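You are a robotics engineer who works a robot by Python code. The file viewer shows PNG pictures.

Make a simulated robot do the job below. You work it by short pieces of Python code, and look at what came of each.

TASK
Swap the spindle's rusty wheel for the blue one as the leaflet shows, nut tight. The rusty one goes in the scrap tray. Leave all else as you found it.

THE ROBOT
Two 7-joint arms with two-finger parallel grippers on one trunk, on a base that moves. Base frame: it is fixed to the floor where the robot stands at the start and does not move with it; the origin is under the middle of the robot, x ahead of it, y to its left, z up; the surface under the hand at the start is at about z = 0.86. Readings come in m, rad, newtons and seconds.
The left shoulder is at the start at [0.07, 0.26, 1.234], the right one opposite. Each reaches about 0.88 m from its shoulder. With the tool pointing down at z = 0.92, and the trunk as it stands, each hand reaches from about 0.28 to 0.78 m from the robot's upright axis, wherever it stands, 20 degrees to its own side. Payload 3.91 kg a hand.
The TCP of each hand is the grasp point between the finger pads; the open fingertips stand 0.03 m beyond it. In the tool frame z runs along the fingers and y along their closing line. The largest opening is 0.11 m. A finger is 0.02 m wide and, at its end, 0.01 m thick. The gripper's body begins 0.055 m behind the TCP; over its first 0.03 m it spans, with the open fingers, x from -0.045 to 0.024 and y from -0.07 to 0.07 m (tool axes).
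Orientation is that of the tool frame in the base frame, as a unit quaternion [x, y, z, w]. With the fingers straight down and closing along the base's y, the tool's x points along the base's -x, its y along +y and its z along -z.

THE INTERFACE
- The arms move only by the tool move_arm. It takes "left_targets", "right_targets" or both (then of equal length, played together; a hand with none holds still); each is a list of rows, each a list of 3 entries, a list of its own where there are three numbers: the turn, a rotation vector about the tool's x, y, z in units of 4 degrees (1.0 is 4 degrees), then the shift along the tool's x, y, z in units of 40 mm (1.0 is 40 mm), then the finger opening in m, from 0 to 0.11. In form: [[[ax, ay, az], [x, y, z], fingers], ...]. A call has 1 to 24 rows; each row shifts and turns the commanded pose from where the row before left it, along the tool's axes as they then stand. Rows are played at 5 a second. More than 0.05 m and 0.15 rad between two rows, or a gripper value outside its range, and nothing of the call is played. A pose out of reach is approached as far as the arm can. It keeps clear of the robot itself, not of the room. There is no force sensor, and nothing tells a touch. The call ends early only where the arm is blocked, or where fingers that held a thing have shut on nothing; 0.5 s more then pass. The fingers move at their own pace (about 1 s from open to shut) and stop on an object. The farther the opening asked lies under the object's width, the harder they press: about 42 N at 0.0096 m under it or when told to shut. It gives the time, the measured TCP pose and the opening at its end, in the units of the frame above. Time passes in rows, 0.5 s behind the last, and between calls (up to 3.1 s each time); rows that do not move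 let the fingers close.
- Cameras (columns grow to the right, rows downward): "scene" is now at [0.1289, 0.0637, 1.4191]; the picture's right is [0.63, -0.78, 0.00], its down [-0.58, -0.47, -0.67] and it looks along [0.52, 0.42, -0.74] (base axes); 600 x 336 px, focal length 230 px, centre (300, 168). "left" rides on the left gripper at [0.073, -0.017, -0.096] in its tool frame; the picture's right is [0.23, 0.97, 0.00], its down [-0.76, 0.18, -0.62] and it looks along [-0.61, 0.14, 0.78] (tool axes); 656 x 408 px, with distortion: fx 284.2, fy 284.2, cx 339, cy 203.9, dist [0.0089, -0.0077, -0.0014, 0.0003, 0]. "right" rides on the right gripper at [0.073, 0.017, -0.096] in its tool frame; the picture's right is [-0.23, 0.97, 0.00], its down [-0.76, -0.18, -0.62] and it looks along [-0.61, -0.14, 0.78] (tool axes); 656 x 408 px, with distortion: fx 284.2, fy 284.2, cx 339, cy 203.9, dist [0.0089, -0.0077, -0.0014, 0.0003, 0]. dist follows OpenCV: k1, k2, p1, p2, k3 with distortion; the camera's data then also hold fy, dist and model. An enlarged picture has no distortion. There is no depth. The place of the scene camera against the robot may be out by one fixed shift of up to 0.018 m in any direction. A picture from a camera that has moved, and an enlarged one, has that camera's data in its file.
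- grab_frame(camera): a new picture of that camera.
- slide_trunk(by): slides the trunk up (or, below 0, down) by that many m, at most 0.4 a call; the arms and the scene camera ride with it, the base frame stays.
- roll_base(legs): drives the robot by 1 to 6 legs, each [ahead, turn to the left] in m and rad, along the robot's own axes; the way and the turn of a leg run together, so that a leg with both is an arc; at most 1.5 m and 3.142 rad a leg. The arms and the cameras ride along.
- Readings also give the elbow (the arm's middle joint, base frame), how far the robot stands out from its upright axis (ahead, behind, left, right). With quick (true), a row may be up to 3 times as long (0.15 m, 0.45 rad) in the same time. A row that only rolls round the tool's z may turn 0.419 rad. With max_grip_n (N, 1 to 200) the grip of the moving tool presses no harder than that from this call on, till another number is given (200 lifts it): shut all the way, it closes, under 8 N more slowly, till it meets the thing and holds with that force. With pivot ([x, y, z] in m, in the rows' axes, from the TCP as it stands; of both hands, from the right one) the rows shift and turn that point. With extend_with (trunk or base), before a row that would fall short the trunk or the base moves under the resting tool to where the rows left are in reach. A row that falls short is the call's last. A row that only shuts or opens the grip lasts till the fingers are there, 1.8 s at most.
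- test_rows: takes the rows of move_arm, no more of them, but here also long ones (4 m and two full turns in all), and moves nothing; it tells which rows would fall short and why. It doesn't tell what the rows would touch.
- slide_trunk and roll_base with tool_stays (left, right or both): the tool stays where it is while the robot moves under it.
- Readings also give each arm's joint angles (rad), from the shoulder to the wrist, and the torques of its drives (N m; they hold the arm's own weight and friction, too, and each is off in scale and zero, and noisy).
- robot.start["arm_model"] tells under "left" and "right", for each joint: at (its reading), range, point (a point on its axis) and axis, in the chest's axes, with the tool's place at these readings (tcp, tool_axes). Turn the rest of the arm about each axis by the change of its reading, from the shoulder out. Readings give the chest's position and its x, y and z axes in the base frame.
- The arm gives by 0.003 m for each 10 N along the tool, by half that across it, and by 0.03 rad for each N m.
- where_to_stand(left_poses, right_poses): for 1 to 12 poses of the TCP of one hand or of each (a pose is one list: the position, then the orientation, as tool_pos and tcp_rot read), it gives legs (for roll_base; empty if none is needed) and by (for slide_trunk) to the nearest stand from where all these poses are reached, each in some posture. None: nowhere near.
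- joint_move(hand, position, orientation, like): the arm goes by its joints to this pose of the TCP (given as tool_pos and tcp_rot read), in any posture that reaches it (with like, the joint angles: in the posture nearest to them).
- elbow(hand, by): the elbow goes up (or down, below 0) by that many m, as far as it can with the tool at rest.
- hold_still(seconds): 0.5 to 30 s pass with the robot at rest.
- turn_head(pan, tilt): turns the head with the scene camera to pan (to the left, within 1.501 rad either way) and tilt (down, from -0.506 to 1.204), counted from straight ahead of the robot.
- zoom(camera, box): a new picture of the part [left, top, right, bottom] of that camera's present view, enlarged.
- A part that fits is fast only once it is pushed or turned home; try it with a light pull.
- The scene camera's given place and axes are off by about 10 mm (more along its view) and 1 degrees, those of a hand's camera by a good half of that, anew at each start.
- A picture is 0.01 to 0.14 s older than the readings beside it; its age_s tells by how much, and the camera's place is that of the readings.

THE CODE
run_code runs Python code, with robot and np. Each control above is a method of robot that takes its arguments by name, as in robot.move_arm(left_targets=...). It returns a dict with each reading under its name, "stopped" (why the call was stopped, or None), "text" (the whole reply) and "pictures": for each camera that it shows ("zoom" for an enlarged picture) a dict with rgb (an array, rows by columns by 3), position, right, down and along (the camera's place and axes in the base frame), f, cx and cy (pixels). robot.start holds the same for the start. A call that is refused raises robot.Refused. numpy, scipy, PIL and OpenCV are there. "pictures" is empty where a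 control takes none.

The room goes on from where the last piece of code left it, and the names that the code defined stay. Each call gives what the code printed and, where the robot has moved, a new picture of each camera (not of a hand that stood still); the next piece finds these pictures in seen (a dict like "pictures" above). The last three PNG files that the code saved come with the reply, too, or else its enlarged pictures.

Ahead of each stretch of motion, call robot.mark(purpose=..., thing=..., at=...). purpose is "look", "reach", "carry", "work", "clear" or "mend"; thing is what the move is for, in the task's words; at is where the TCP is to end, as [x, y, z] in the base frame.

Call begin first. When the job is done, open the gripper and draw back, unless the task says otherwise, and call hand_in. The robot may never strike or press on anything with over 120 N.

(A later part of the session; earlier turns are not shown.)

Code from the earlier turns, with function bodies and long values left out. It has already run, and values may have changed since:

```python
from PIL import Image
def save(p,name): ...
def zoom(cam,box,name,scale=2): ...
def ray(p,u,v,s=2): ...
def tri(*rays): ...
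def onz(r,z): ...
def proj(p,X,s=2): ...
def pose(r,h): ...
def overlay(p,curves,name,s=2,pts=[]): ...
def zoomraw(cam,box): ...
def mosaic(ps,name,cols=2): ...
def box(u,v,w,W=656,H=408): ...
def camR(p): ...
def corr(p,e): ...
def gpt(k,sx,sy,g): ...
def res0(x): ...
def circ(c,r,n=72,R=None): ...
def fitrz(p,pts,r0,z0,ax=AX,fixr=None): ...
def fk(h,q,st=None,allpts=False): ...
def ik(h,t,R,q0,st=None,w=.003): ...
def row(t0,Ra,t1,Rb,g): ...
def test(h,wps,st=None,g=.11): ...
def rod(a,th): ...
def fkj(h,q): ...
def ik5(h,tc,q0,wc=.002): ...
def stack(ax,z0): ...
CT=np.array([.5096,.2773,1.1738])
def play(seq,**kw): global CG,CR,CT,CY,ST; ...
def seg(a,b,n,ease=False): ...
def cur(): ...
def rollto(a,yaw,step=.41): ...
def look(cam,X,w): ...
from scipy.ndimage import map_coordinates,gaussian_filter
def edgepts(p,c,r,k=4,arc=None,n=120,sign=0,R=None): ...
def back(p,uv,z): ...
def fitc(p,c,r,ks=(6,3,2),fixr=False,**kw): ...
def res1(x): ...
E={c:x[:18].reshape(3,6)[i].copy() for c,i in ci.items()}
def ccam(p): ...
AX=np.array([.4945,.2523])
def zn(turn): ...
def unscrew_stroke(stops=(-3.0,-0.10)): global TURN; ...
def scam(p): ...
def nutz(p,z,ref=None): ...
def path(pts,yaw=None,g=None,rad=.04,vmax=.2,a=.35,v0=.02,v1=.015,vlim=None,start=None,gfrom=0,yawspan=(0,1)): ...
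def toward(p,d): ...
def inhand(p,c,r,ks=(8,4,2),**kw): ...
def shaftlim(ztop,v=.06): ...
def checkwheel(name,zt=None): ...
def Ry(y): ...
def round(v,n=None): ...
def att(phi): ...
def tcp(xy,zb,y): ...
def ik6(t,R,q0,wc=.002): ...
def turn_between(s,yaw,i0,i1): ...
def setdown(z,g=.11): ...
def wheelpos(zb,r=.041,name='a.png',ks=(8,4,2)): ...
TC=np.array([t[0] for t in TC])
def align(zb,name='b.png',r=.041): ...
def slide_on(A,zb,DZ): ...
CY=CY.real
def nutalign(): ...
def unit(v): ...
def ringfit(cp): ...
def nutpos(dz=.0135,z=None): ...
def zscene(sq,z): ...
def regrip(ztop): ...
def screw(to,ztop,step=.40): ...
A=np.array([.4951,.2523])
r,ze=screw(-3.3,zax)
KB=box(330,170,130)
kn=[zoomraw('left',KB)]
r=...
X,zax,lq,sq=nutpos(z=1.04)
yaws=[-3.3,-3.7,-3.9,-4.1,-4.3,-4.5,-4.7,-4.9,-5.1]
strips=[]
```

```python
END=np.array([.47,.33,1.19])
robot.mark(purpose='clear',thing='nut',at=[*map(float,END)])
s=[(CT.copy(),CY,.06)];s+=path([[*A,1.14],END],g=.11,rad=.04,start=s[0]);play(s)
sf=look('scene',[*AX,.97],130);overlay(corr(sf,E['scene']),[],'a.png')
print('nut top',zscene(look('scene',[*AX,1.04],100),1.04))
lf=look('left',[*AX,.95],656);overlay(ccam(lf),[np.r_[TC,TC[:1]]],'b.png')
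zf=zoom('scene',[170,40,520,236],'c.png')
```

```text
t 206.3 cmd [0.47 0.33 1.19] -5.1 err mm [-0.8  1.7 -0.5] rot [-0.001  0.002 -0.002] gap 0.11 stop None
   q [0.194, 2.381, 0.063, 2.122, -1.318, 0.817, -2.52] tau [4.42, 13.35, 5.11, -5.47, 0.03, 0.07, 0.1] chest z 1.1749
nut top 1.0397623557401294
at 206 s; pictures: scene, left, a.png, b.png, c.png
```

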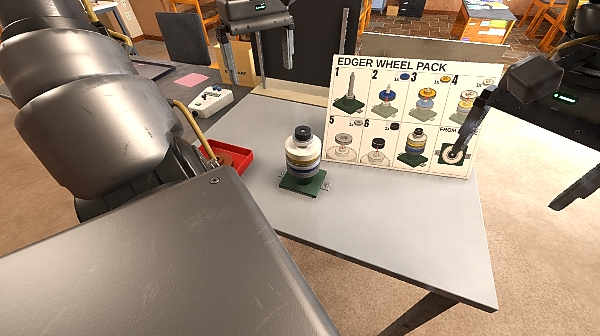

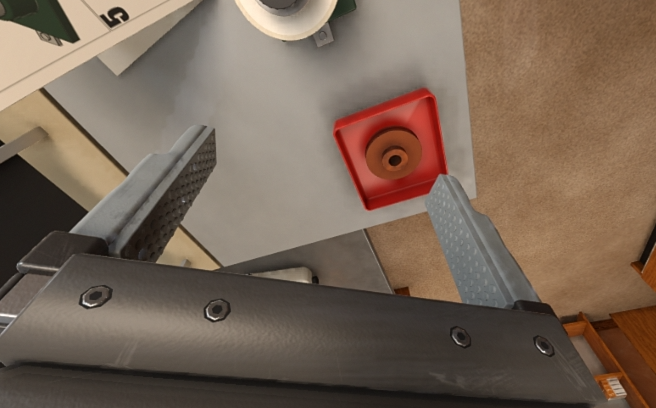

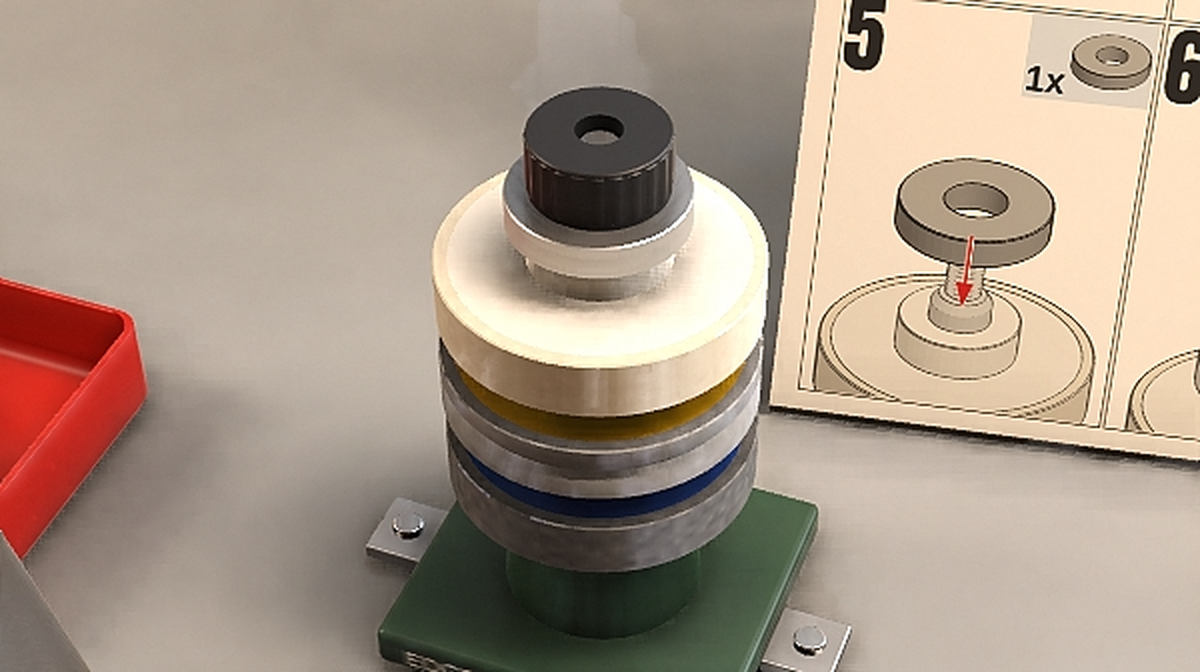

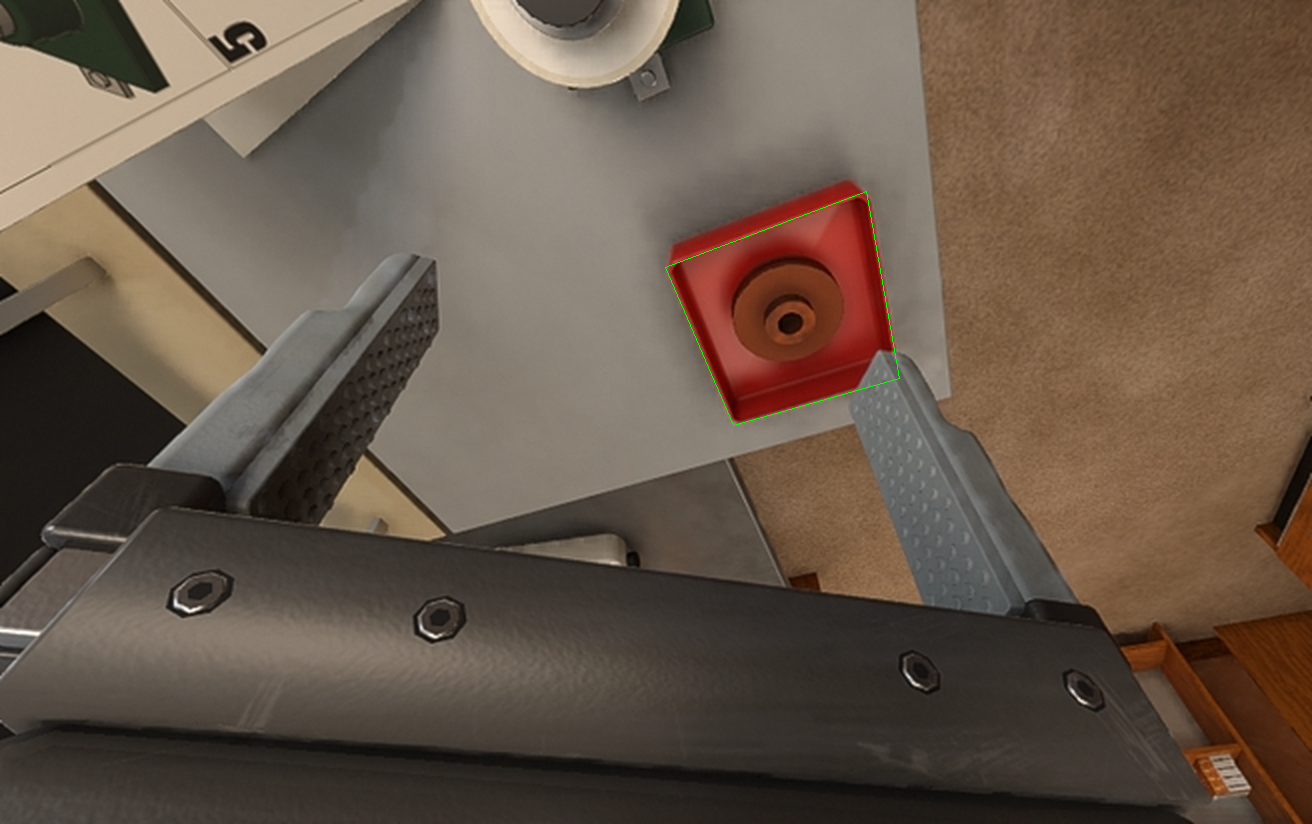

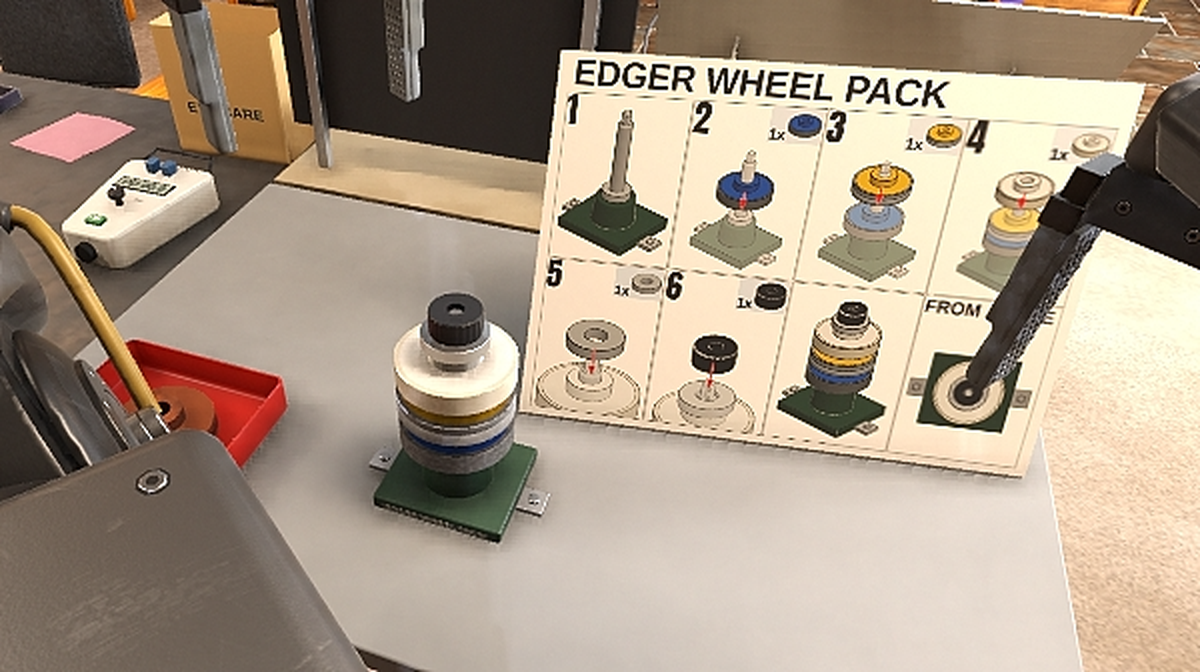

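Request:
hand_in()

```text
Handed in.
```

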